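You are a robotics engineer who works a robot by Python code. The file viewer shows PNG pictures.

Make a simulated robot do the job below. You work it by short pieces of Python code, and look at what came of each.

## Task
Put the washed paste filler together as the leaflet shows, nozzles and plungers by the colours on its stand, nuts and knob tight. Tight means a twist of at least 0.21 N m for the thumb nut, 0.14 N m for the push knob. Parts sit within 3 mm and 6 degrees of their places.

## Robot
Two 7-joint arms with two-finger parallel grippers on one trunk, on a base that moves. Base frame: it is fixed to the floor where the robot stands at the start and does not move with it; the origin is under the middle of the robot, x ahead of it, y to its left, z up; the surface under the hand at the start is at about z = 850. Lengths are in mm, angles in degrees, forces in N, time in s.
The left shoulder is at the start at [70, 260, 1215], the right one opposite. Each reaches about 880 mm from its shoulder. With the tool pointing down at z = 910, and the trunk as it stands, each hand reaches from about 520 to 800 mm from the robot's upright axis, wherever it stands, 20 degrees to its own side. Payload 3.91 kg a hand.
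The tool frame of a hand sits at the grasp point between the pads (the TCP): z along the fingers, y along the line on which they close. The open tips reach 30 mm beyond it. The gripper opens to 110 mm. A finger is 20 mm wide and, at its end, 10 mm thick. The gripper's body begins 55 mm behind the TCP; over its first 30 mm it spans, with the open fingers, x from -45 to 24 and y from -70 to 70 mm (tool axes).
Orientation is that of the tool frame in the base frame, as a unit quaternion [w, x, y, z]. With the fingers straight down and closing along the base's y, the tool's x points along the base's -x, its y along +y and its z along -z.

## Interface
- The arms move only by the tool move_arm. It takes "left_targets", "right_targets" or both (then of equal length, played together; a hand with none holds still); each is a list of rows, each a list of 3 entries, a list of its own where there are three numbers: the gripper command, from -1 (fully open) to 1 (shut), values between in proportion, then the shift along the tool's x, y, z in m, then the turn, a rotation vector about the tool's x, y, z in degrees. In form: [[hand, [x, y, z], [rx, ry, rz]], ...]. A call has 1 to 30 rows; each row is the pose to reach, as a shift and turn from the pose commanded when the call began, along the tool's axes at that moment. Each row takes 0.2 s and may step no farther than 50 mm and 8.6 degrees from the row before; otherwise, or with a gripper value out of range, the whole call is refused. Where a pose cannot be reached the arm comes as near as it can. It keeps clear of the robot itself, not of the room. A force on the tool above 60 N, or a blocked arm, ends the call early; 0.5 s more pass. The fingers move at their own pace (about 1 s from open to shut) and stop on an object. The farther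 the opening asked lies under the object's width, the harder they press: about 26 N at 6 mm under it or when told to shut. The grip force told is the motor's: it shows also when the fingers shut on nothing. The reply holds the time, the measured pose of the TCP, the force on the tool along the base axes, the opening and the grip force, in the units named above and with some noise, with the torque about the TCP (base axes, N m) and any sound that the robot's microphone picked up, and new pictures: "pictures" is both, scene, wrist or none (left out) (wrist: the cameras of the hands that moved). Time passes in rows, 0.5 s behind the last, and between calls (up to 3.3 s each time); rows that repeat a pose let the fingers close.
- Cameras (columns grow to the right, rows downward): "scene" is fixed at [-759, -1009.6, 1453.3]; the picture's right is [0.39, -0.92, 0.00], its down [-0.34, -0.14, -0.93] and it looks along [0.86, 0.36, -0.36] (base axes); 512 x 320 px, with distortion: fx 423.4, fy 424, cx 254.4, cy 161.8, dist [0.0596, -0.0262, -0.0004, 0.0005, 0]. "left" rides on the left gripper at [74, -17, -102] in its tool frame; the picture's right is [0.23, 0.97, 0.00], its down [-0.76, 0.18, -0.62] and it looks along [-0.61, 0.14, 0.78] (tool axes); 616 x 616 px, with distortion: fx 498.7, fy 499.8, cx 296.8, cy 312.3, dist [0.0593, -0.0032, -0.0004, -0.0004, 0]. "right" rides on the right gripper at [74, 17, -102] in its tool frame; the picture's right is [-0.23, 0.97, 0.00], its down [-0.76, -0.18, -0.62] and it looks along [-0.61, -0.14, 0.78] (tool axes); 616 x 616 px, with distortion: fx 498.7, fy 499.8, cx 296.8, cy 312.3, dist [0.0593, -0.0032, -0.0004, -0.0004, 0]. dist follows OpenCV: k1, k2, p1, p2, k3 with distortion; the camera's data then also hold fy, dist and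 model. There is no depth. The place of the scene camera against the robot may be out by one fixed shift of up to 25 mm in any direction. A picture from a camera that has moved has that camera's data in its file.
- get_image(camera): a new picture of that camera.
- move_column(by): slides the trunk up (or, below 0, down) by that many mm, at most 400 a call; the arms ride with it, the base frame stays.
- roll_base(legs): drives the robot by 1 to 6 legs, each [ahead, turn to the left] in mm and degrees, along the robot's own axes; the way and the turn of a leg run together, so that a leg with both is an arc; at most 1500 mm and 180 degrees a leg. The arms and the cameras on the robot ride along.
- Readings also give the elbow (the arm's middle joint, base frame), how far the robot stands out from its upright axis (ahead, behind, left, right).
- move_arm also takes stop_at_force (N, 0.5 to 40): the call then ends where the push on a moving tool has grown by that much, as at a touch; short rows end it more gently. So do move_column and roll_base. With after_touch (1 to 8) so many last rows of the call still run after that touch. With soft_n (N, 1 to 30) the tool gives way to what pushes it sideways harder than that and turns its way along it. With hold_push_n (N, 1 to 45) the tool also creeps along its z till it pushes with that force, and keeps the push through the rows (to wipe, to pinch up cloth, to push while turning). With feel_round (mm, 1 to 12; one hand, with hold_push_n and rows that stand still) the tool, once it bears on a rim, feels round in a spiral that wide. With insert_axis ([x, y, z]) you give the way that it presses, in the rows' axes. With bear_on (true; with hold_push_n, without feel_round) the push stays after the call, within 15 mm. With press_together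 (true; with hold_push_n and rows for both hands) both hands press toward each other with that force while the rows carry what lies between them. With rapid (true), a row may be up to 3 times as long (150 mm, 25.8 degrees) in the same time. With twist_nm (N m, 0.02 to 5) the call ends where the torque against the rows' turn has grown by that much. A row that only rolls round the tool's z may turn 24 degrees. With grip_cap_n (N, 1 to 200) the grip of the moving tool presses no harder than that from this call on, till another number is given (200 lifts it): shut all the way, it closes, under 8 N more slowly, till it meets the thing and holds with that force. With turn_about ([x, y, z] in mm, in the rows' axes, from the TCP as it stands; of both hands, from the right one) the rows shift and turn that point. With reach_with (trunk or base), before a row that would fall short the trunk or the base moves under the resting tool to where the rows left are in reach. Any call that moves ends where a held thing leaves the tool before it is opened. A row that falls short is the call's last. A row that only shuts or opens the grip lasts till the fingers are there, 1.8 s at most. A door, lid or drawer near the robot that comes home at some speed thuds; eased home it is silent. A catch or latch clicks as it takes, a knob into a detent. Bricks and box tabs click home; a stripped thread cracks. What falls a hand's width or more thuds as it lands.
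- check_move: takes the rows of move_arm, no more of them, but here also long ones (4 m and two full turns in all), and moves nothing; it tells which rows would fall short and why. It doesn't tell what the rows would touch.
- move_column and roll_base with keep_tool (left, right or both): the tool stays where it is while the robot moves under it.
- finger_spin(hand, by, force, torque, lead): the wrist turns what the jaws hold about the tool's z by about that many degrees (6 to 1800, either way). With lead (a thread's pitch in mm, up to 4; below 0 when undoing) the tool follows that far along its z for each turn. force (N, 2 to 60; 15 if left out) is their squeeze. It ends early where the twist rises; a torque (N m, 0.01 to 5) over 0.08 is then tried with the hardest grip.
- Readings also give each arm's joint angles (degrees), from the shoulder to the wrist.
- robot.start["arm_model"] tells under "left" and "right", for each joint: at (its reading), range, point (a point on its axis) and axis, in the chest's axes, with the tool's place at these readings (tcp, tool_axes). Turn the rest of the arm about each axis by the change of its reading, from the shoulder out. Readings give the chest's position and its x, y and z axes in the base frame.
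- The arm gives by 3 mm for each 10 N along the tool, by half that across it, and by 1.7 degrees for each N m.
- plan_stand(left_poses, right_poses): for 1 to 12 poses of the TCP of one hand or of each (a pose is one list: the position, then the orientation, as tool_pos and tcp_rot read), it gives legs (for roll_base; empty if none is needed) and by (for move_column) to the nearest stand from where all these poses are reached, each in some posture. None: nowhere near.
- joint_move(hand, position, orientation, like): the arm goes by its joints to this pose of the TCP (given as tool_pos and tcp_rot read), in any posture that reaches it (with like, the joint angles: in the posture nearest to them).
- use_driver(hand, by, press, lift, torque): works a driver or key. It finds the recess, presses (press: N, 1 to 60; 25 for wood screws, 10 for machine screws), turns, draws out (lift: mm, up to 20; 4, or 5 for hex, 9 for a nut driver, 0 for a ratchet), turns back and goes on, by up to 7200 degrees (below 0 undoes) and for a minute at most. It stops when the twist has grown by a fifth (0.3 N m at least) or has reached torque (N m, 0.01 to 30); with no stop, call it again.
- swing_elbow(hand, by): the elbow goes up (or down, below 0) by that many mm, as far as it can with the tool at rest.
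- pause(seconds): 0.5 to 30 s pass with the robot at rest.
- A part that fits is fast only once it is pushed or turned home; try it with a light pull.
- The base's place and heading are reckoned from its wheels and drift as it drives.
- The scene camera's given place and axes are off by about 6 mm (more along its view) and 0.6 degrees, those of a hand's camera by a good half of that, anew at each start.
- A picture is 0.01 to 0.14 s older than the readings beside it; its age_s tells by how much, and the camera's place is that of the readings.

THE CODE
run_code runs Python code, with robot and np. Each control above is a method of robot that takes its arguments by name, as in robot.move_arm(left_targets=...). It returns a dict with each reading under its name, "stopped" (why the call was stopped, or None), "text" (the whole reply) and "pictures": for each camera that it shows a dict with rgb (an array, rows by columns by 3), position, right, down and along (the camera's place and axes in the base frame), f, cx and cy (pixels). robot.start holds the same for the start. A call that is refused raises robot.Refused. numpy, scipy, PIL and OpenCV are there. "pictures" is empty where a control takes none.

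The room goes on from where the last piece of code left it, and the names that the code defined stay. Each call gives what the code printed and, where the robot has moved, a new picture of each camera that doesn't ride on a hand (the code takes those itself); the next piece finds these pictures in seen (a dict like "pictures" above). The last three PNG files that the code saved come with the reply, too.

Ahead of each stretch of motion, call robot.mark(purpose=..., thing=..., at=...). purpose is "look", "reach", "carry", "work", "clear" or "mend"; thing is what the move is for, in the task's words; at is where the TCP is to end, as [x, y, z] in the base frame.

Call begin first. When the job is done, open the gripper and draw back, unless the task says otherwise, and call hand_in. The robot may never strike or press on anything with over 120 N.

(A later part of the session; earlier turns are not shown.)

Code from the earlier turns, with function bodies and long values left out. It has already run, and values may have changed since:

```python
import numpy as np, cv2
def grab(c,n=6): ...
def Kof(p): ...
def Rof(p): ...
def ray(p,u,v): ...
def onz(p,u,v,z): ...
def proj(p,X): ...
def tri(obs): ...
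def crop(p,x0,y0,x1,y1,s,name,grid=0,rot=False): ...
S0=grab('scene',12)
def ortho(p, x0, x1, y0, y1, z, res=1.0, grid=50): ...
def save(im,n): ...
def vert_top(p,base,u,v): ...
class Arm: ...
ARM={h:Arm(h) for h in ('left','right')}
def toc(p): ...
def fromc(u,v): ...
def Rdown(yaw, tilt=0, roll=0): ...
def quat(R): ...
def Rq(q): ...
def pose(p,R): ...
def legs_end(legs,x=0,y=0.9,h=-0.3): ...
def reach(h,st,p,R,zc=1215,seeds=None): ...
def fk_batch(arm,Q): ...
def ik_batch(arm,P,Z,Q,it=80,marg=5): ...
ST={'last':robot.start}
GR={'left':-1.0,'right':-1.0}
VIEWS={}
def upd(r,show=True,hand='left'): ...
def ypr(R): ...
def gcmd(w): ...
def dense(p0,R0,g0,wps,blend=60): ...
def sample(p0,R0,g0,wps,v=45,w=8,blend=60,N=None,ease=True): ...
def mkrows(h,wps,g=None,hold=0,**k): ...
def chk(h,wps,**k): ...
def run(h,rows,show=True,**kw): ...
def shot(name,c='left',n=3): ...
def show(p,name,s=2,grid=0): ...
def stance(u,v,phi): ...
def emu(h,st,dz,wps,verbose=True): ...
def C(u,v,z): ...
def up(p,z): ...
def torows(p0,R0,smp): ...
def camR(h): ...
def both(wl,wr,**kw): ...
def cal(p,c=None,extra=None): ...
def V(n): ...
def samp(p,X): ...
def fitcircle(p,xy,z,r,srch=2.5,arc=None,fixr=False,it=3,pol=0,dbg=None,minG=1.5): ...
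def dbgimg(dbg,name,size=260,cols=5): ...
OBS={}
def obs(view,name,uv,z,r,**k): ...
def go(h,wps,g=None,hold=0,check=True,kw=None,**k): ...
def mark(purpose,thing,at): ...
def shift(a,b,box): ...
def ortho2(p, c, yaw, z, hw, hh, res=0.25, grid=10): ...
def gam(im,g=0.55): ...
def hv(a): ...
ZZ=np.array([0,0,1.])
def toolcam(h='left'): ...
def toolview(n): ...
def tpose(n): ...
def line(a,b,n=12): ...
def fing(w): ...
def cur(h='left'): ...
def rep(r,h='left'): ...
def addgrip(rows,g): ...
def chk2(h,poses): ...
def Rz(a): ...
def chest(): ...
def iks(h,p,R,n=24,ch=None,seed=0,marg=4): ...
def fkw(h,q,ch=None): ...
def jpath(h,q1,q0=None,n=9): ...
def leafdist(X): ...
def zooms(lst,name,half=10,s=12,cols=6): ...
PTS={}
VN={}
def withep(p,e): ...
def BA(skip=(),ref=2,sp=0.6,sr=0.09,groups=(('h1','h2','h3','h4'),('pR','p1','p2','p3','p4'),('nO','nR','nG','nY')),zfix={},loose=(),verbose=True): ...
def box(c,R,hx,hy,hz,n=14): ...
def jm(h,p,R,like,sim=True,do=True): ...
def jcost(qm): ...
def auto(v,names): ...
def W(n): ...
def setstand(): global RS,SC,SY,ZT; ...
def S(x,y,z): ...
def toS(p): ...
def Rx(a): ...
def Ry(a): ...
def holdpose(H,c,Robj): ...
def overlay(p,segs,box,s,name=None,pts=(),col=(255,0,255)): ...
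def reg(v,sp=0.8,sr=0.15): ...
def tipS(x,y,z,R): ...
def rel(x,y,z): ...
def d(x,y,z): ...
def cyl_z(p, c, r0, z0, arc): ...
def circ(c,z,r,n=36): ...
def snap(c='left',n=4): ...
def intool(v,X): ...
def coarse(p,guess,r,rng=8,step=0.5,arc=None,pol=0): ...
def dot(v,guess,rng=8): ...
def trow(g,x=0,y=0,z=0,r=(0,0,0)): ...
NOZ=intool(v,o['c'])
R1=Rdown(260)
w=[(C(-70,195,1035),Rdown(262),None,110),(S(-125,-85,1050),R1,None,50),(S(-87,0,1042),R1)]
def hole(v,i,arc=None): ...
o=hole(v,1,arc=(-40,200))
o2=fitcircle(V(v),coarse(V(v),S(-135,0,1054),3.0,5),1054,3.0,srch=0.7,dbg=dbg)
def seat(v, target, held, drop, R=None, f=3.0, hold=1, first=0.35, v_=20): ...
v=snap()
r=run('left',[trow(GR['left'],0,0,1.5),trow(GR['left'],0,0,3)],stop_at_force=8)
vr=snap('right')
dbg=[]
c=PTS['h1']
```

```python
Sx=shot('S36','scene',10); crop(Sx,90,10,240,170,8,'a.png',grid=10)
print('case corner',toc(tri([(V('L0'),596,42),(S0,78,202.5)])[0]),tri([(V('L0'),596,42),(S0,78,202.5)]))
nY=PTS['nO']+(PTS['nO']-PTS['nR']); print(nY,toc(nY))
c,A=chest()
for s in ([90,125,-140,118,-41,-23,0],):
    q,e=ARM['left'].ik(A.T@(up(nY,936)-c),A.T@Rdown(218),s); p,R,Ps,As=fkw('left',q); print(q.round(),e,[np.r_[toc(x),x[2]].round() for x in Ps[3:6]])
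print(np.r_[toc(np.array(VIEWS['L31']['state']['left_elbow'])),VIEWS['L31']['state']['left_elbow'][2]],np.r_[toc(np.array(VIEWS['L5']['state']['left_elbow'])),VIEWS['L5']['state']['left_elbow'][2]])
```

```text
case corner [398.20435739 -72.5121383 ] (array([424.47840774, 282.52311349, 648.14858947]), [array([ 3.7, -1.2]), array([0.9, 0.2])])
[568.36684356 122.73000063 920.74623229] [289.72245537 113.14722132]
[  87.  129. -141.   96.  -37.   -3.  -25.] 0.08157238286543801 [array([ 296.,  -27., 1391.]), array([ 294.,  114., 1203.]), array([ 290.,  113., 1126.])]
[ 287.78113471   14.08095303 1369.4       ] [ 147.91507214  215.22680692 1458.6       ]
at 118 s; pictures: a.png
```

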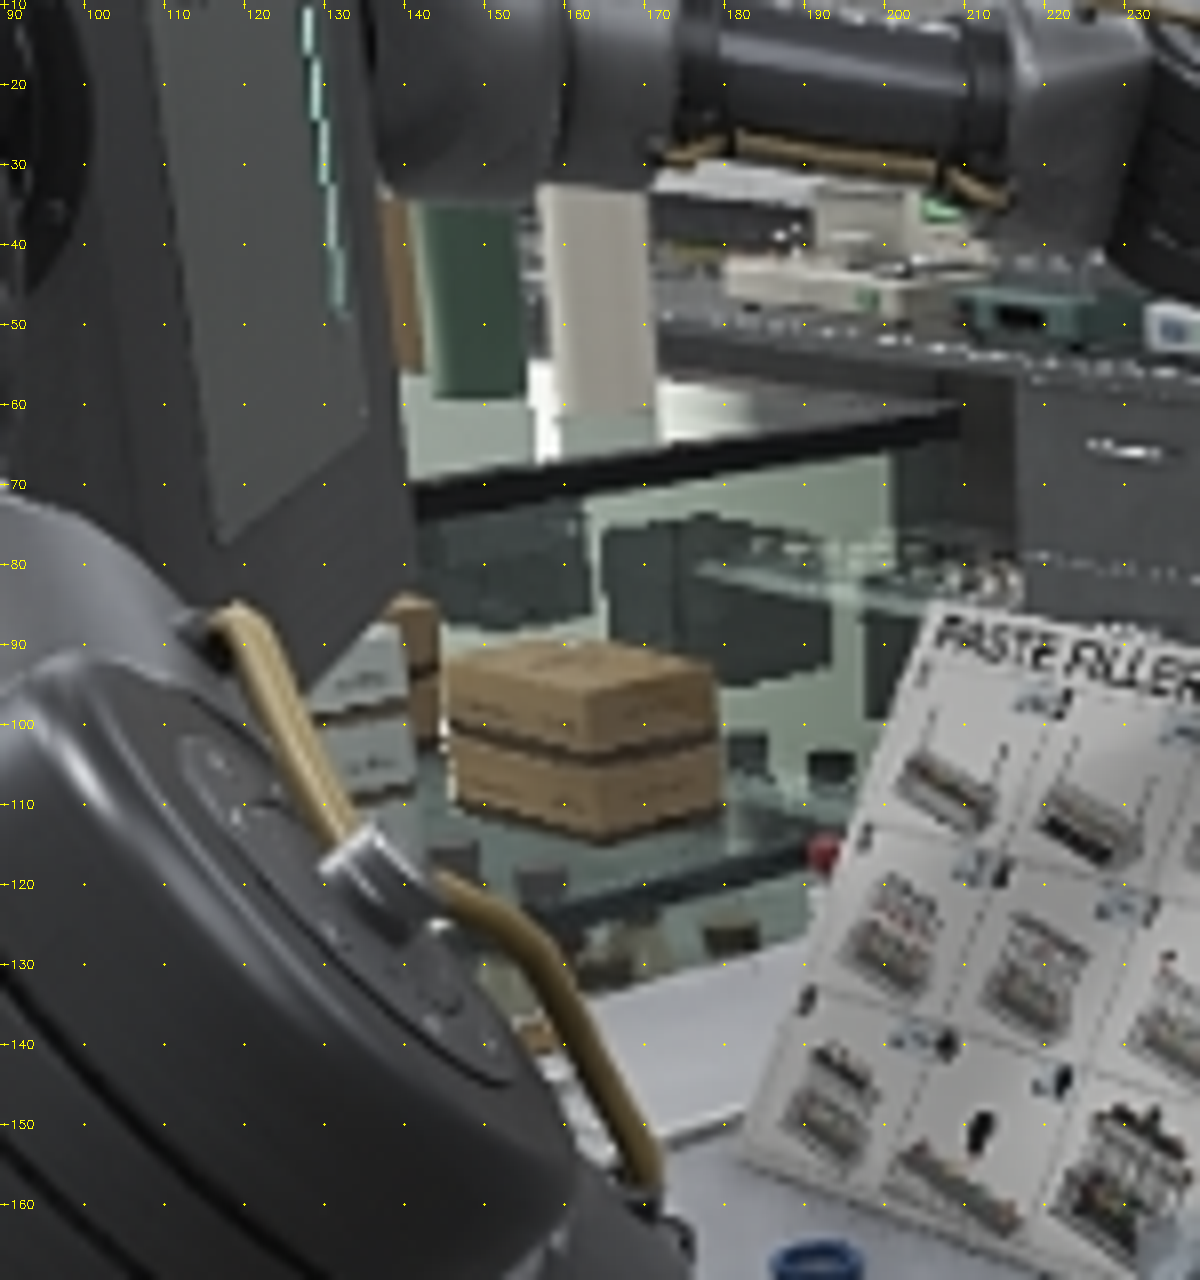

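```python
def leave(w,gopen,lift,thing,nxt,at,hold=1,unload=0.0,v=45,w_=8,**k):
    p0,R0_=cur('left')
    rows=[trow(gopen,0,0,-unload)]+mkrows('left',[(p0+ZZ*lift,R0_,gopen,lift*0.45)]+w,g=gopen,hold=hold,v=v,w=w_,**k)
    if len(rows)>30: print('too many',len(rows)); return
    t=robot.check_move(left_targets=rows)['text']
    if 'every row' not in t: print(t); return
    mark('reach',nxt,at)
    return run('left',rows)
g52=gcmd(52); Rn=Rdown(205)
w=[(S(-125,-85,1050),Rdown(255),g52,50),(C(-70,195,1015),Rdown(240),g52,110),(C(150,120,1020),Rdown(220),g52,80),(up(nY,992),Rn,g52)]
print(chk2('left',[x[:2] for x in w]+[(up(nY,936),Rn),(up(nY,1010),Rn),(C(150,120,1030),Rdown(215)),(C(-70,195,1035),Rdown(230)),(S(-100,-75,1050),Rdown(240)),(S(-29,0,1040),Rdown(240)),(S(-29,0,974),Rdown(240))]))
r=leave(w,gcmd(44),60,'red nozzle','yellow nozzle',up(nY,936),unload=2,hold=2)
if r:
    v=snap(); dbg=[]; o=dot(v,nY,10); print(o['c'],o['r'],o['inl'],intool(v,o['c'])); crop(VIEWS[v],0,0,616,450,1.5,'a.png')
```

```text
every row is in reach
t=123.3 stop=None left p=[570.4 125.1 989.5] ytr=[-154.99, 0.34, 0.05] F=[-0.4, -0.1, 0.7] T=[0.0, 0.0, 0.0] w=51.4 g=0.0 q=[81.6, 133.6, -129.2, 101.1, -44.5, -1.9, -38.1] chest z=1406.3
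[567.67684936 123.67095357 920.74623229] 2.9208414355404346 1.0 [-2.6674573   0.08340907 68.91619046]
at 123 s; pictures: scene, a.png
```

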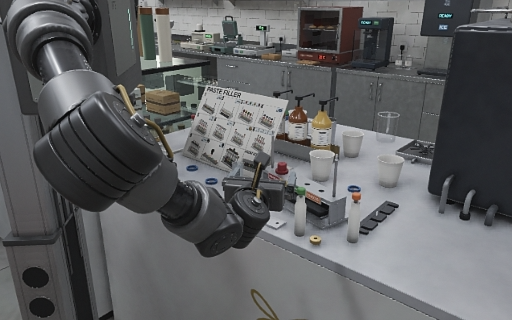

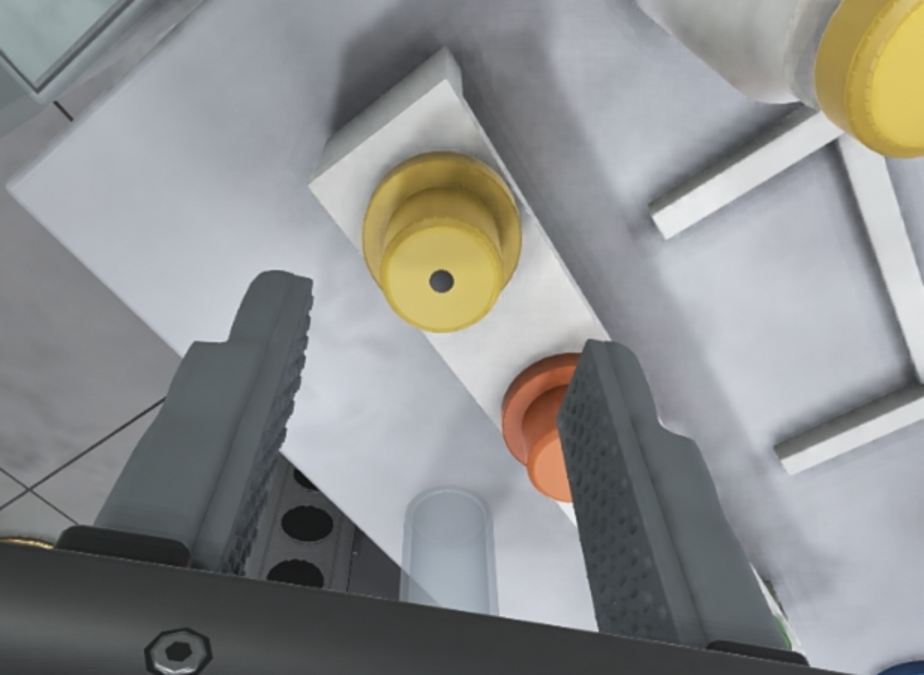

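```python
def take_nozzle(X,Rn,thing):
    global v,NOZ
    tl=ypr(Rn)[1]
    zc=15.4; held=np.array([np.tan(np.radians(tl))*0,0,zc])
    # the axis of the nozzle is to pass through the middle of the gripped part of the pads (z 23)
    end=X-ZZ*7.6-Rn@np.array([0,0,23.])
    r=go('left',[(end,Rn,gcmd(44))],v=25,hold=1)
    v=snap(); o=dot(v,X); p,R=tpose(v); e=R.T@(o['c']-ZZ*7.6-(p+R@np.array([0,0,23.]))); print('off',e.round(2),o['inl'])
    assert o['inl']>0.8 and np.abs(e).max()<5
    g=gcmd(25.5)
    r=run('left',[trow(gcmd(38),*e),trow(g,*e),trow(g,*e)])
    assert 27<r['left_gripper_width']<31
    v=snap(); p,R=tpose(v); o=dot(v,up(p+R@[0,0,15.4],X[2])); NOZ=intool(v,o['c']); print('held',NOZ.round(2),o['inl'])
take_nozzle(o['c'],Rn,'yellow nozzle')
def carry(w,lift,thing,at,hold=2,**k):
    p0,R0_=cur('left'); mark('carry',thing,at)
    rows=mkrows('left',[(p0+ZZ*lift,R0_,None,k.pop('b0',18))]+w,hold=hold,**k)
    if len(rows)>30: print('too many',len(rows)); return
    t=robot.check_move(left_targets=rows)['text']
    if 'every row' not in t: print(t); return
    return run('left',rows)
R2=Rdown(240)
r=carry([(C(150,120,1035),Rdown(215),None,70),(C(-70,195,1035),Rdown(230),None,110),(S(-100,-80,1055),R2,None,50),(S(-29,0,1042),R2)],75,'yellow nozzle',S(-29,0,976))
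if r:
    v=snap(); dbg=[]; o=hole(v,2,arc=(-60,180)); print(o['c'],o['r'],o['inl'],toS(o['c'])); OBS[(v,'h2')]=o['uv']; crop(VIEWS[v],100,0,520,420,2,'a.png')
```

```text
t=124.5 stop=None left p=[567.3 121.7 937.1] ytr=[-154.89, -0.09, 0.12] F=[-0.5, 0.5, -0.2] T=[0.01, 0.0, 0.02] w=44.6 g=0.2 q=[90.2, 131.4, -140.1, 95.7, -40.0, -4.6, -40.4] chest z=1406.3
off [ 1.15 -0.93  1.07] 1.0
t=125.3 stop=None left p=[569.2 123.4 935. ] ytr=[-154.92, -0.21, -0.16] F=[-0.3, 0.7, 0.6] T=[-0.02, -0.01, 0.03] w=28.8 g=14.5 q=[90.4, 131.1, -140.4, 95.3, -40.1, -4.6, -40.3] chest z=1406.3
held [ 0.76 -0.29 14.23] 1.0
t=130.2 stop=None left p=[ 403.5 -655.7 1042.4] ytr=[-120.16, 0.11, -0.03] F=[0.5, 0.5, 0.2] T=[-0.01, 0.01, 0.01] w=28.8 g=15.0 q=[90.3, 15.7, -112.4, 82.8, -67.8, 3.0, 99.7] chest z=1405.9
[ 409.38508473 -656.35019956  930.40364126] 8.399217691332147 1.0 [-2.99855258e+01  3.30612036e-01  9.30403641e+02]
at 130 s; pictures: scene, a.png
```

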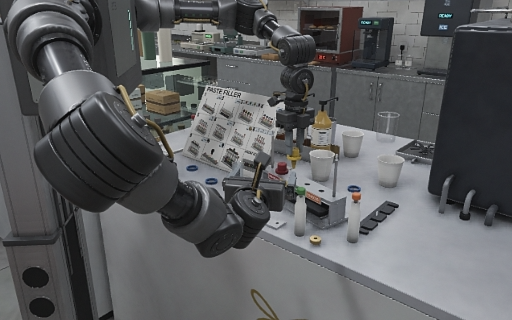

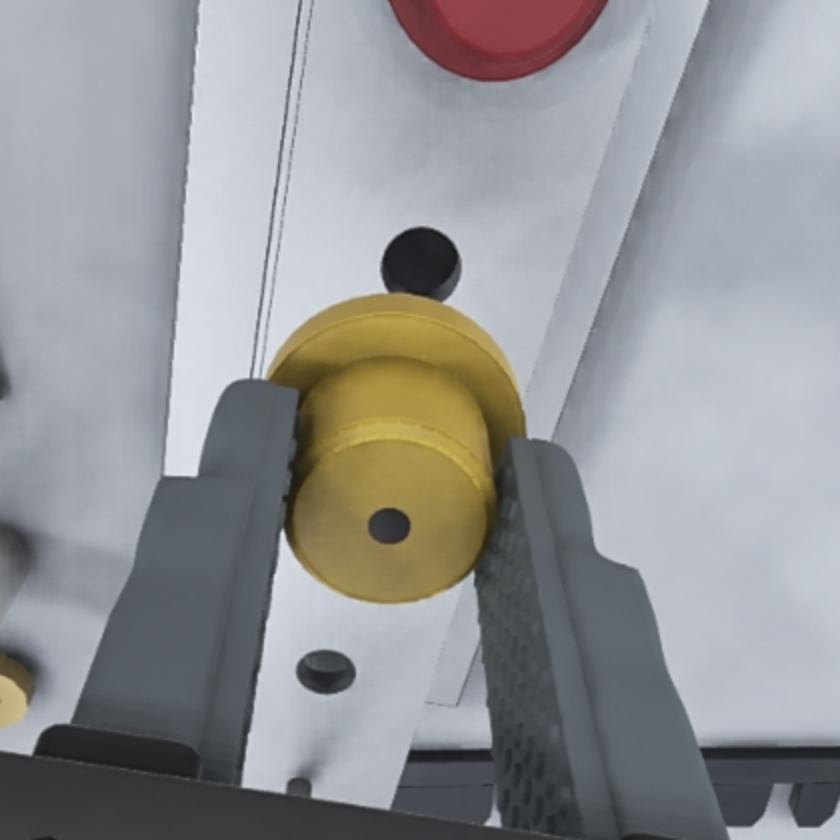

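```python
def checknoz(i,name='b.png'):
    vr=snap('right'); global dbg; dbg=[]
    import io,contextlib
    with contextlib.redirect_stdout(io.StringIO()): auto(vr,['h%d'%j for j in (1,2,3,4) if j>i]+['nut2x'][:0])
    if i<3: reg(vr)
    else: VN[vr]=VN['R36']
    c=PTS['h%d'%i]; u,w_=proj(W(vr),c+ZZ*12)[0]
    overlay(W(vr),[circ(c,ZT,21,24),circ(c,ZT+8,21,24),circ(c,ZT+30,13.3,24)],(int(u)-42,int(w_)-35,int(u)+42,int(w_)+30),9,name)
r=seat(v,o['c']+ZZ*30,NOZ,4,R=Rdown(240),f=6); print('top z',(cur('left')[0]+cur('left')[1]@NOZ)[2])
checknoz(2)
```

```text
shift [  5.8  -1.5 -67.6]
t=133.8 stop=stopped in row 7 (left hand): the force on the tool changed by as much as was asked; the commanded pose now lies on the row's line, as far along as the tool got left p=[ 409.6 -656.2  975.4] ytr=[-120.25, 0.13, -0.08] F=[0.5, -0.4, -0.6] T=[-0.03, 0.04, -0.03] w=28.8 g=14.3 q=[84.0, 14.0, -116.2, 75.4, -61.7, 1.1, 95.2] chest z=1403.7
   >> ["stopped in row 7 (left hand): the force on the tool changed by as much as was asked; the commanded pose now lies on the row's line, as far along as the tool got"]
top z 961.137866240148
reg R41 [-0.25  0.32  0.26  0.1   0.09 -0.04] px 0.2
at 134 s; pictures: scene, b.png
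```

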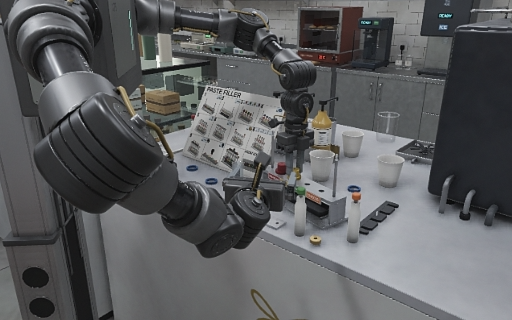

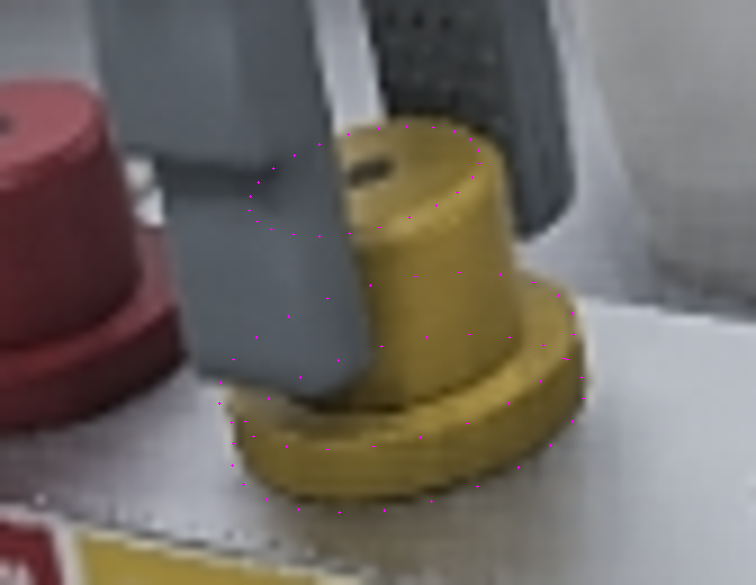

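```python
Rn=Rdown(245); nG=PTS['nG']
w=[(S(-100,-80,1050),Rdown(240),g52,50),(C(-90,195,1015),Rdown(243),g52,100),(up(nG,992),Rn,g52)]
r=leave(w,gcmd(44),60,'yellow nozzle','green nozzle',up(nG,936),hold=2)
v=snap(); dbg=[]; o=dot(v,nG,10); print(o['c'],o['r'],o['inl'],intool(v,o['c'])); assert o['inl']>0.9
print(chk2('left',[(up(nG,936),Rn),(up(nG,1010),Rn),(C(-70,195,1035),Rdown(243)),(S(-80,-80,1055),Rdown(240)),(S(29,0,1040),Rdown(240)),(S(29,0,974),Rdown(240))]))
take_nozzle(o['c'],Rn,'green nozzle')
r=carry([(C(-80,195,1035),Rdown(243),None,100),(S(-80,-80,1055),R2,None,60),(S(29,0,1042),R2)],75,'green nozzle',S(29,0,976))
if r:
    v=snap(); dbg=[]; o=hole(v,3,arc=(-60,180)); print(o['c'],o['r'],o['inl'],toS(o['c'])); OBS[(v,'h3')]=o['uv']; crop(VIEWS[v],100,0,520,420,2,'a.png')
```

```text
t=138.3 stop=None left p=[505.7 -76.4 991.4] ytr=[-114.87, -0.08, 0.05] F=[0.3, 0.1, 0.5] T=[0.02, 0.01, 0.03] w=51.8 g=0.1 q=[76.5, 112.1, -130.4, 133.4, -43.3, -28.9, 44.1] chest z=1403.3
[505.71933673 -75.56066548 920.7336441 ] 2.924682396021464 1.0 [ 0.45501563 -0.59173085 71.07331072]
every row is in reach
t=139.4 stop=None left p=[505.4 -75.3 935.3] ytr=[-114.82, -0.08, -0.1] F=[0.4, 0.0, -0.2] T=[0.02, -0.02, -0.01] w=45.4 g=0.1 q=[67.5, 99.2, -140.9, 125.5, -19.6, -30.4, 40.2] chest z=1403.0
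off [ 0.65 -0.41 -0.68] 1.0
t=140.4 stop=None left p=[504.5 -76.  936.8] ytr=[-114.92, 0.05, 0.05] F=[0.0, -0.2, 0.2] T=[0.0, 0.03, 0.0] w=28.8 g=14.7 q=[68.0, 98.8, -142.1, 125.1, -18.7, -30.4, 39.9] chest z=1406.8
held [-1.28 -0.1  16.44] 1.0
t=144.8 stop=None left p=[ 378.1 -706.4 1044.3] ytr=[-120.12, 0.09, -0.27] F=[0.4, 1.1, -0.8] T=[-0.01, 0.01, 0.01] w=28.8 g=14.6 q=[89.4, 6.5, -112.0, 67.7, -69.2, 7.8, 94.9] chest z=1404.8
[ 380.28466821 -706.65142813  930.43674019] 8.43938321725442 1.0 [ 2.81249927e+01 -1.33590106e-01  9.30436740e+02]
at 145 s; pictures: scene, a.png
```

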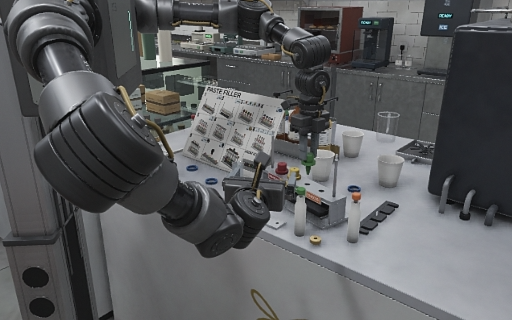

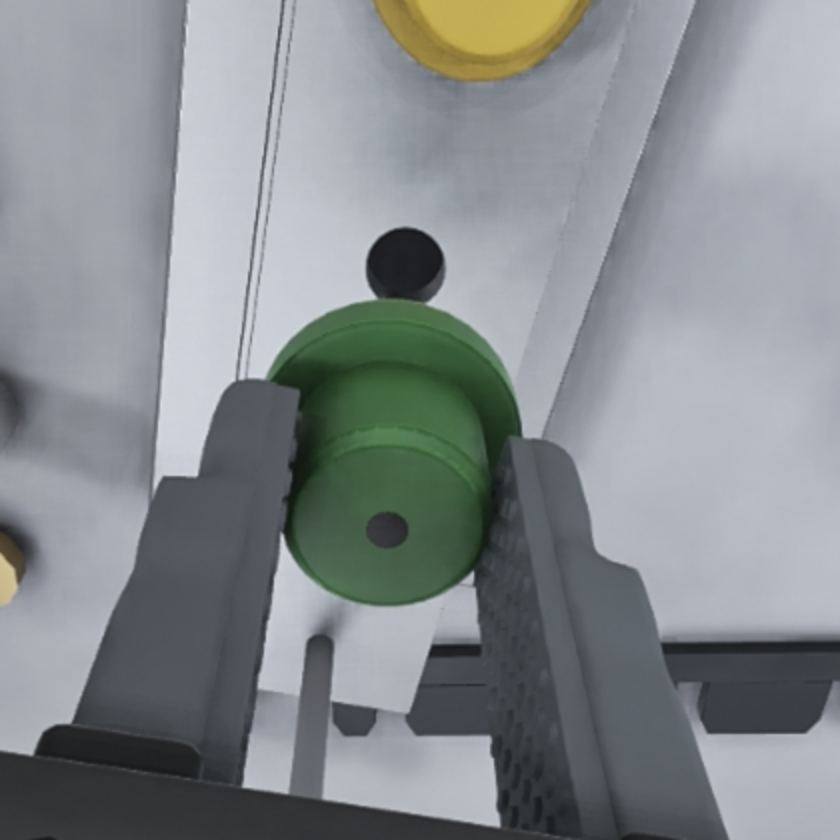

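```python
r=seat(v,o['c']+ZZ*30,NOZ,4,R=Rdown(240),f=6); tz=(cur('left')[0]+cur('left')[1]@NOZ)[2]; print('top z',tz)
checknoz(3)
assert tz<963
Rn=Rdown(245,8); nO=PTS['nO']
w=[(S(-80,-80,1050),Rdown(240),g52,50),(C(-80,195,1015),Rdown(243,3),g52,110),(up(nO,992)-3*hv(245),Rn,g52)]
print(chk2('left',[x[:2] for x in w]+[(up(nO,936),Rn),(up(nO,1010),Rn),(C(-70,195,1035),Rdown(243,8)),(S(-80,-80,1055),Rdown(240,8)),(S(84,0,1040),Rdown(240,8)),(S(84,0,974),Rdown(240,8))]))
r=leave(w,gcmd(44),60,'green nozzle','orange nozzle',up(nO,936),hold=2)
v=snap(); dbg=[]; o=dot(v,nO,10); print(o['c'],o['r'],o['inl'],intool(v,o['c'])); crop(VIEWS[v],0,0,616,450,1.5,'a.png')
```

```text
shift [  3.    0.8 -67.5]
t=148.3 stop=stopped in row 7 (left hand): the force on the tool changed by as much as was asked; the commanded pose now lies on the row's line, as far along as the tool got left p=[ 380.9 -706.8  976. ] ytr=[-120.04, 0.07, 0.06] F=[0.4, -0.5, 0.5] T=[-0.02, 0.0, 0.0] w=28.8 g=14.8 q=[82.3, 4.5, -114.5, 59.8, -64.4, 5.4, 90.6] chest z=1404.8
   >> ["stopped in row 7 (left hand): the force on the tool changed by as much as was asked; the commanded pose now lies on the row's line, as far along as the tool got"]
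top z 959.5818175853889
every row is in reach
t=153.5 stop=None left p=[548.4  60.  995.5] ytr=[-115.01, 7.9, -0.19] F=[0.4, -0.1, 1.1] T=[0.04, -0.02, -0.02] w=51.6 g=0.2 q=[79.2, 132.4, -127.4, 110.1, -43.5, 0.6, 9.4] chest z=1401.8
[546.49603263  56.14370179 920.73193799] 2.907436744134164 1.0 [6.57626651e+00 2.89520383e-02 7.47910508e+01]
at 154 s; pictures: scene, b.png, a.png
```

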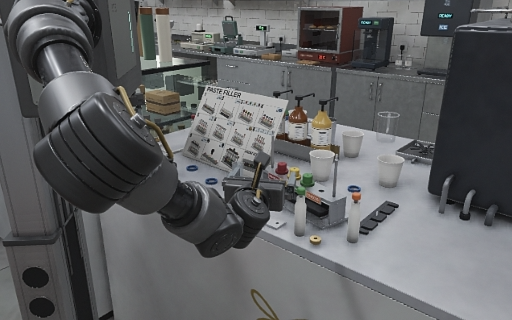

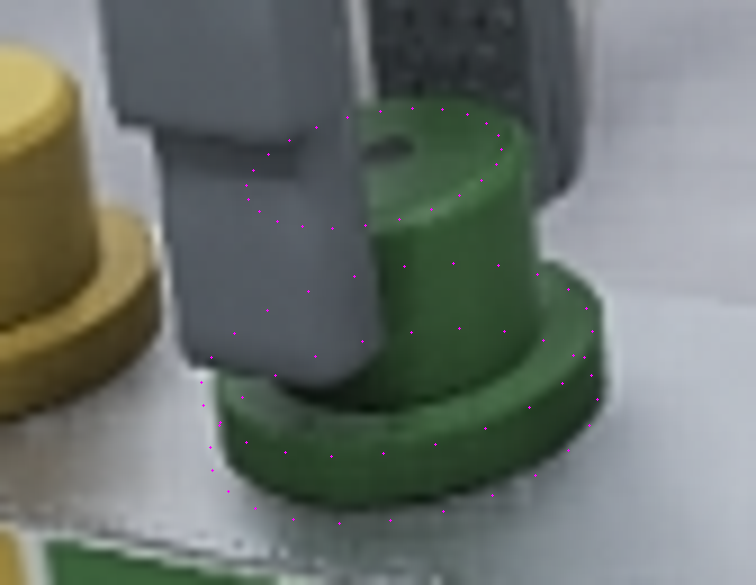

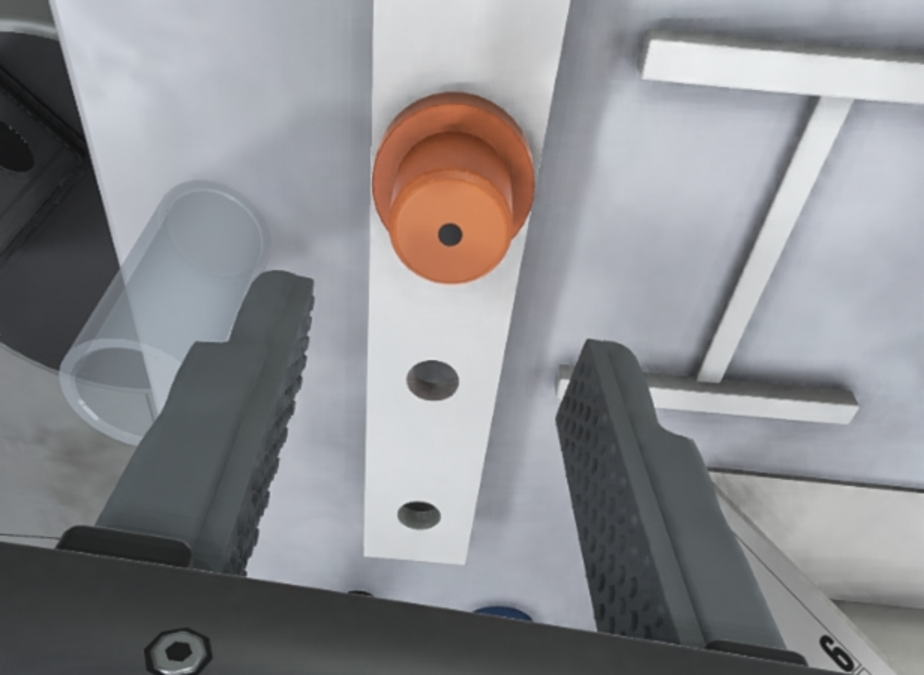

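```python
take_nozzle(o['c'],Rn,'orange nozzle')
R4_=Rdown(240,8)
r=carry([(C(-70,195,1035),Rdown(243,8),None,110),(S(-70,-75,1060),R4_,None,60),(S(84,0,1042),R4_)],75,'orange nozzle',S(84,0,976))
if r:
    v=snap(); dbg=[]; o=hole(v,4,arc=(-60,180)); print(o['c'],o['r'],o['inl'],toS(o['c'])); OBS[(v,'h4')]=o['uv']; crop(VIEWS[v],100,0,520,420,2,'a.png')
    vr=snap('right'); crop(VIEWS[vr],280,0,560,260,4,'b.png')
```

```text
t=154.9 stop=None left p=[550.2  60.  935.2] ytr=[-115.1, 7.9, -0.27] F=[-0.1, -0.6, 0.3] T=[0.03, -0.02, 0.01] w=44.4 g=0.1 q=[90.2, 129.3, -140.4, 102.2, -39.8, -1.7, 5.8] chest z=1404.5
off [ 1.08 -2.62 -0.76] 1.0
t=155.8 stop=None left p=[547.8  61.2 935.6] ytr=[-115.16, 7.93, -0.23] F=[0.0, -0.2, -0.6] T=[-0.01, -0.01, -0.02] w=28.8 g=12.7 q=[90.0, 129.7, -140.5, 102.4, -39.6, -1.7, 5.5] chest z=1404.4
held [-0.59 -0.28 15.05] 1.0
t=160.9 stop=None left p=[ 355.  -756.6 1042.7] ytr=[-119.53, 8.29, 0.02] F=[-0.3, 0.4, -0.6] T=[-0.03, 0.03, -0.02] w=28.8 g=12.7 q=[86.5, 3.8, -107.8, 59.8, -64.3, 5.8, 91.0] chest z=1404.9
[ 352.59781513 -758.15313934  930.437948  ] 8.467007906651858 1.0 [ 86.58133918   1.22421849 930.437948  ]
at 161 s; pictures: scene, a.png, b.png
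```

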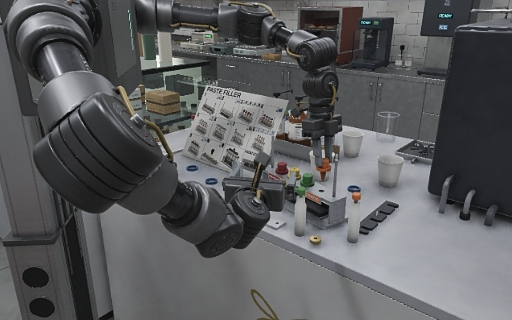

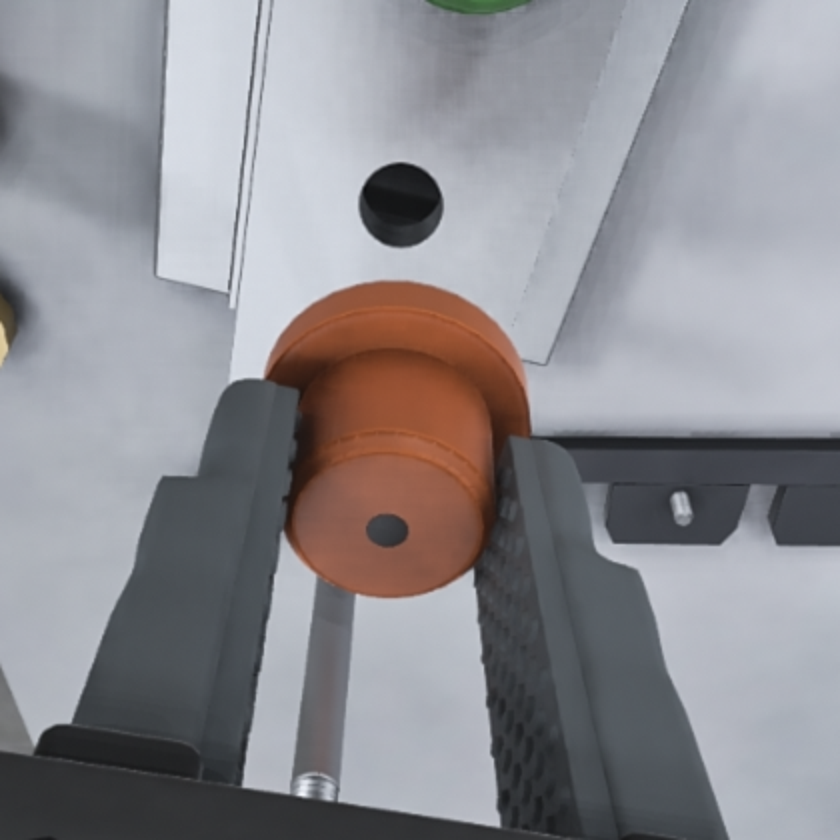

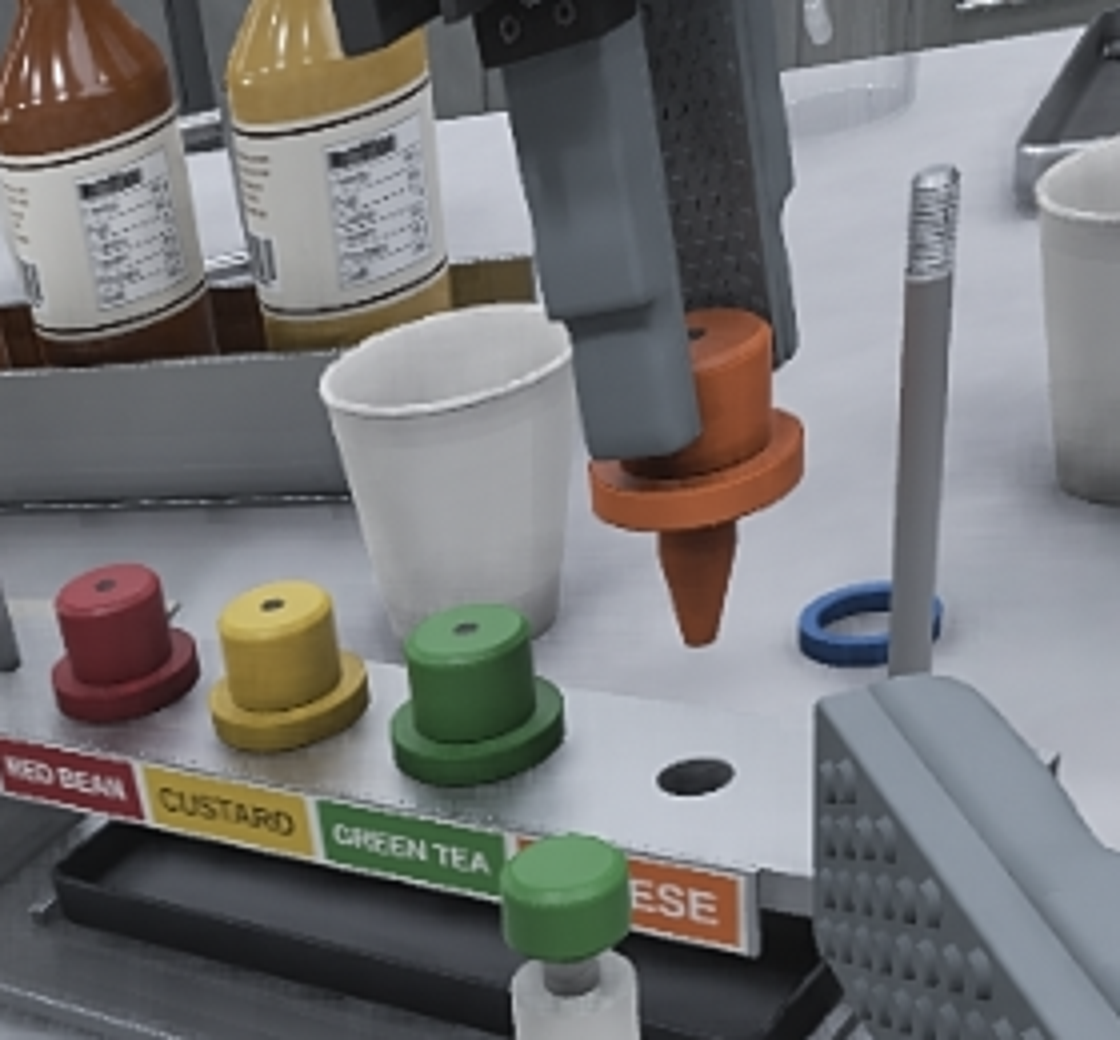

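```python
r=seat(v,o['c']+ZZ*30,NOZ,4,R=Rdown(240.4,8),f=6); tz=(cur('left')[0]+cur('left')[1]@NOZ)[2]; print('top z',tz)
vr=snap('right'); crop(VIEWS[vr],280,0,560,260,4,'b.png')
```

```text
shift [ -0.8   0.7 -67.5]
t=164.5 stop=stopped in row 7 (left hand): the force on the tool changed by as much as was asked; the commanded pose now lies on the row's line, as far along as the tool got left p=[ 353.8 -755.5  975.3] ytr=[-119.67, 7.88, 0.34] F=[0.3, 1.0, -0.9] T=[0.0, 0.01, -0.01] w=28.8 g=12.8 q=[79.7, 0.6, -110.6, 50.9, -59.6, 4.9, 86.3] chest z=1404.8
   >> ["stopped in row 7 (left hand): the force on the tool changed by as much as was asked; the commanded pose now lies on the row's line, as far along as the tool got"]
top z 960.5053651222498
at 165 s; pictures: scene, b.png
```

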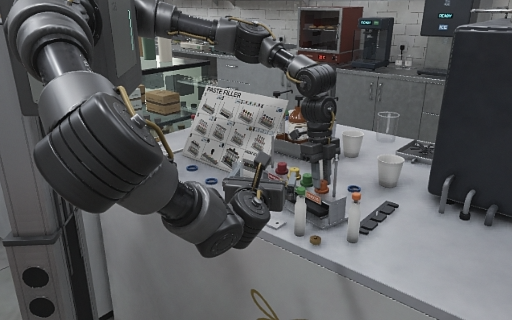

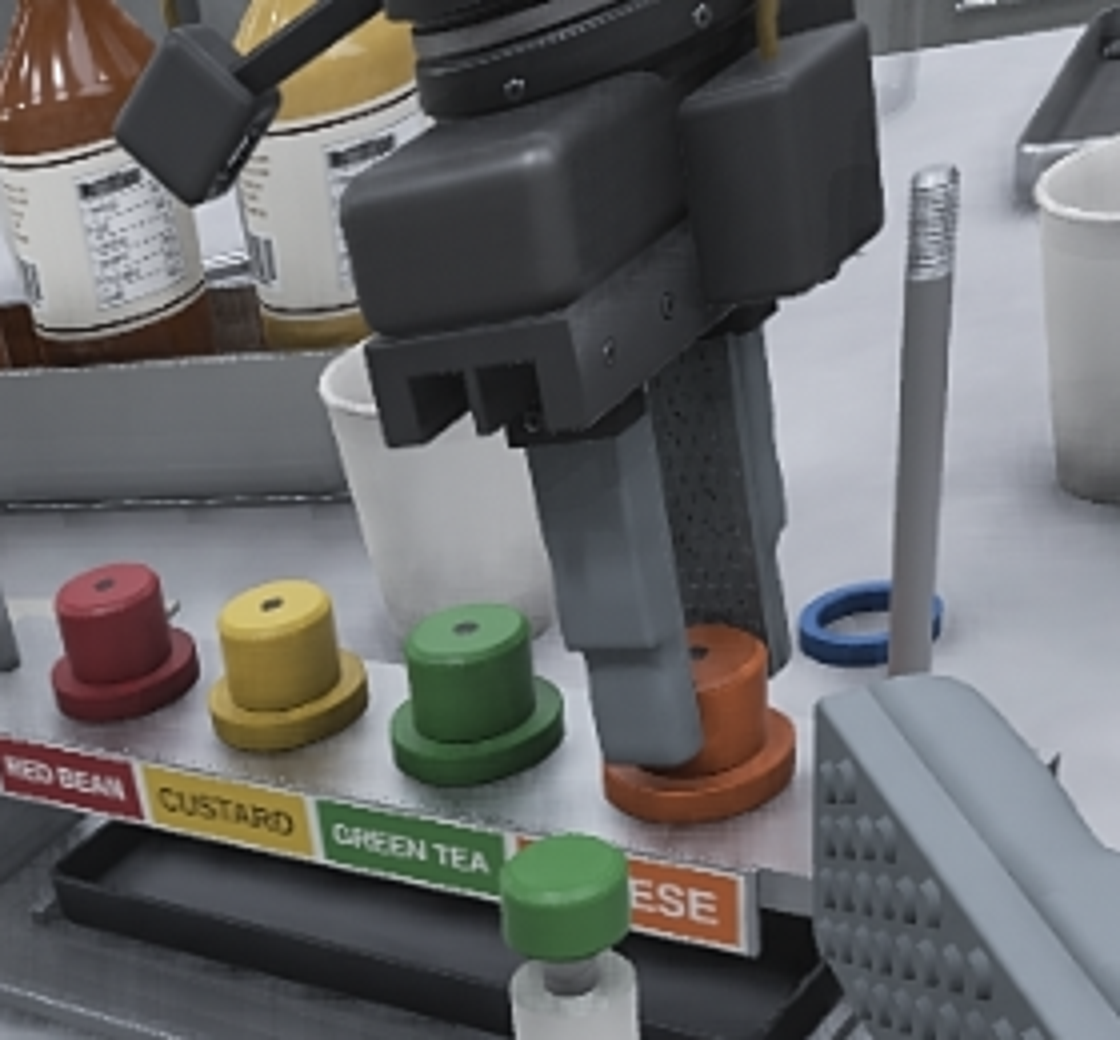

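```python
print(ST.keys(), GR)
print(cur('left'))
```

```text
dict_keys(['last', 'epoch', 'snapclock']) {'left': 0.5363636363636364, 'right': -1.0}
(array([ 353.8307009 , -755.54253532,  975.33326485]), array([[ 0.49033265,  0.86927871, -0.06267703],
       [ 0.86069588, -0.49428741, -0.12199408],
       [-0.13702732,  0.00587182, -0.99054986]]))
at 165 s; pictures: none, as the robot has not moved
```

```python
vl=snap('left'); vr=snap('right'); print(vl,vr)
show(VIEWS[vl],'a.png',1.5); show(VIEWS[vr],'b.png',1.5)
sc=robot.get_image(camera='scene')['pictures']['scene']; show(sc,'c.png',2)
```

```text
L52 R52
at 165 s; pictures: a.png, b.png, c.png
```

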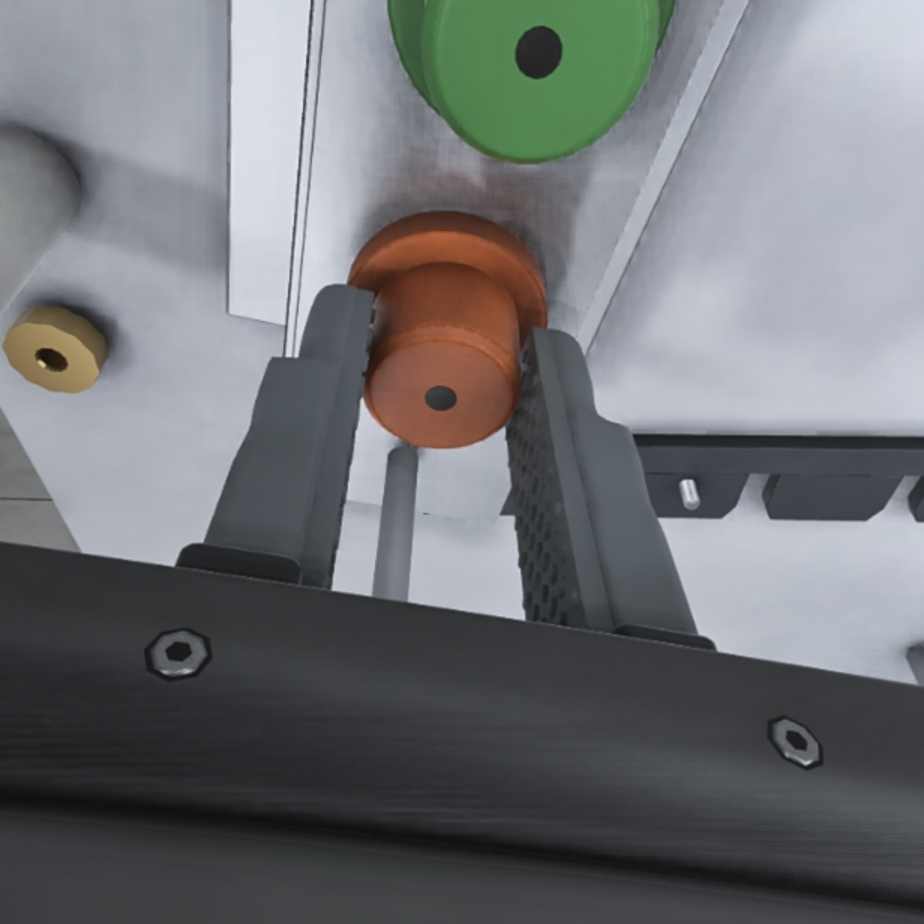

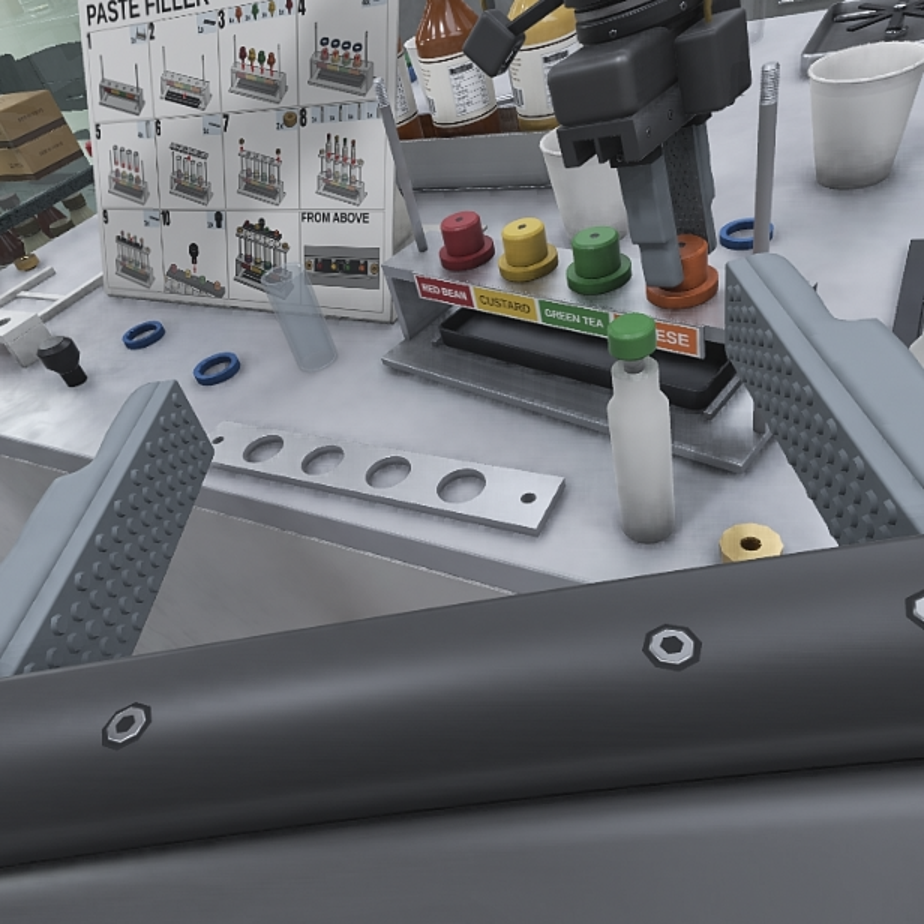

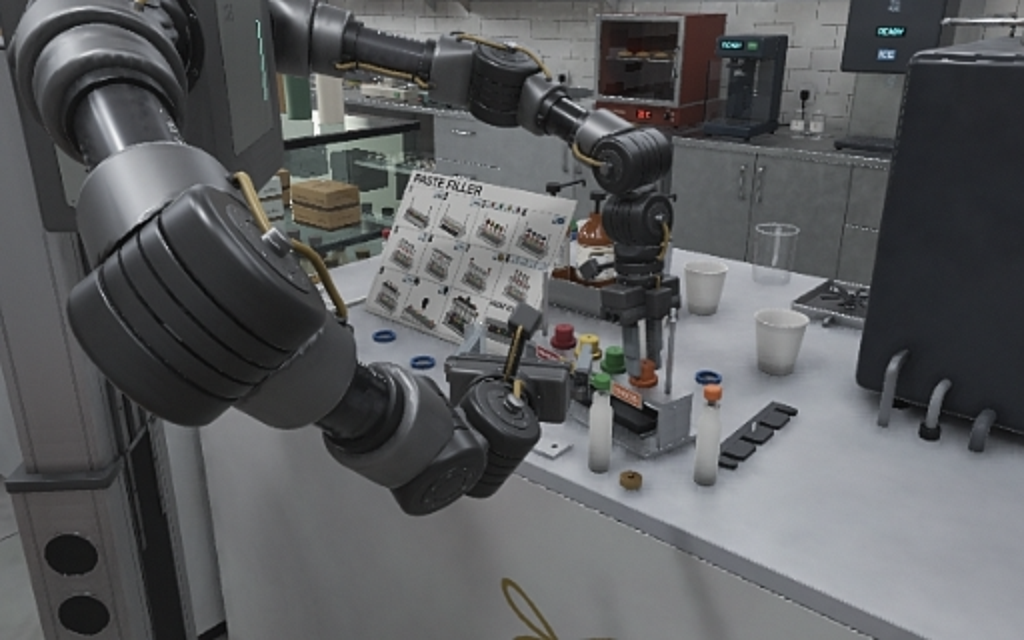

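```python
r=ST['last']; print({k:v for k,v in r.items() if k not in('text','pictures')})
q=np.array(r['left_joint angles']); p,R,Ps,As=fkw('left',q); print(p.round(1)); print(Ps.round(0)); print(ARM['left'].lim)
print(robot.start['chest position'])
print(np.linalg.norm(Ps[3]-Ps[1]),np.linalg.norm(Ps[5]-Ps[3]),np.linalg.norm(p-Ps[5]),np.linalg.norm(p-Ps[6]))
```

```text
{'stopped': "stopped in row 7 (left hand): the force on the tool changed by as much as was asked; the commanded pose now lies on the row's line, as far along as the tool got", 'clock': 164.5, 'left_tool_pos': [353.9, -756.3, 976.1], 'left_tcp_rot': [0.037, 0.863, 0.5, -0.057], 'left_contact_force': [0.3, 1.0, -0.9], 'left_wrist_torque': [0.0, 0.01, -0.01], 'left_gripper_width': 28.8, 'left_grip_force': 12.8, 'left_joint angles': [79.7, 0.6, -110.6, 50.9, -59.6, 4.9, 86.3], 'left_elbow': [422.4, -509.4, 1329.6], 'right_tool_pos': [13.6, -715.9, 1094.0], 'right_tcp_rot': [-0.073, 0.715, 0.074, 0.691], 'right_contact_force': [-0.4, -0.2, 0.1], 'right_wrist_torque': [-0.04, -0.01, 0.01], 'right_gripper_width': 109.7, 'right_grip_force': 0.0, 'right_joint angles': [56.5, 63.8, -109.5, 107.4, 23.2, 33.5, -124.6], 'right_elbow': [-407.3, -701.4, 1289.5], "left joints allow a turn about the tool's z of": [280.0, -240.0], 'trunk travel left (down, up)': [-915.0, 25.0], 'robot x, y, heading': [10.4, -229.6, -62.3], 'stands out': [682.0, 284.0, 325.0, 663.0], 'chest position': [9.0, -229.4, 1404.8], 'chest axes': [[0.4641, -0.8858, -0.0001], [0.8858, 0.4641, 0.0001], [-0.0001, -0.0002, 1.0]], 'stops so far': 1, 'stopped in row 7 (left hand)': "the force on the tool changed by as much as was asked; the commanded pose now lies on the row's line, as far along as the tool got"}
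[ 353.2 -755.2  975.4]
[[ 208. -204. 1405.]
 [ 272. -170. 1405.]
 [ 325. -269. 1385.]
 [ 422. -510. 1326.]
 [ 364. -720. 1240.]
 [ 365. -732. 1164.]
 [ 362. -739. 1109.]]
[[ -66.  170.]
 [ -23.  147.]
 [-147.  147.]
 [   2.  144.]
 [ -84.   84.]
 [-115.  115.]
 [-172.  172.]]
[0.3, 0.2, 1215.0]
379.6565800287049 281.09792774749195 189.9999899147556 134.99999999999986
at 165 s; pictures: none, as the robot has not moved
```

```python
print(As.round(2))
p0,R0=cur('left')
RG={1:np.array([514,-225.]),2:np.array([438,-348.]),3:np.array([565,-815.]),4:np.array([857,-320.])}
P3=lambda xy,z: np.array([xy[0],xy[1],z],float)
for k in (2,1):
  for yaw in (240,260,225):
    R=Rdown(yaw)
    ch=[(p0+ZZ*60,R0),(S(-60,-70,1040),R2),(P3(RG[k],990),R),(P3(RG[k],935),R),(P3(RG[k],884),R),(P3(RG[k],980),R),(S(-110,-80,1030),R2),(S(-29,0,1020),R2),(S(-29,0,971),R2)]
    print(k,yaw,chk2('left',ch))
```

```text
[[-0.89 -0.46  0.  ]
 [ 0.08 -0.16  0.98]
 [-0.47  0.87  0.18]
 [ 0.23  0.31 -0.92]
 [-0.9   0.43 -0.08]
 [ 0.44  0.89 -0.14]
 [ 0.06  0.12  0.99]]
2 240 every row is in reach
2 260 every row is in reach
2 225 every row is in reach
1 240 every row is in reach
1 260 every row is in reach
1 225 every row is in reach
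at 165 s; pictures: scene
```

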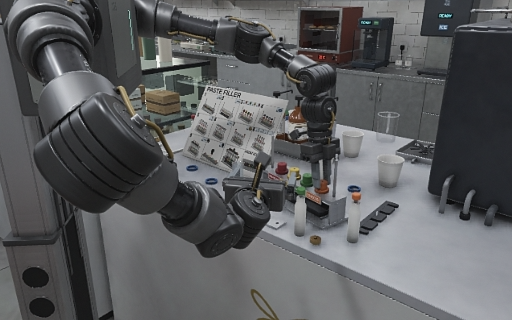

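```python
g60=gcmd(60)
r=leave([(S(-60,-70,1040),R2,g60),(P3(RG[2],985),R2,g60,40),(P3(RG[2],930),R2,g60)],gcmd(44),60,'orange nozzle','seal ring',P3(RG[2],884),hold=2)
vl=snap('left'); vr=snap('right'); print(vl,vr)
show(VIEWS[vl],'a.png',1.5); crop(VIEWS[vr],40,40,560,330,2,'b.png')
```

```text
t=168.5 stop=None left p=[ 437.3 -346.4  931. ] ytr=[-119.96, -0.3, -0.04] F=[-0.1, 0.3, 0.2] T=[-0.03, -0.04, 0.0] w=60.1 g=0.0 q=[70.1, 51.6, -118.4, 124.9, -58.3, -34.3, 99.0] chest z=1406.0
L53 R53
at 169 s; pictures: scene, a.png, b.png
```

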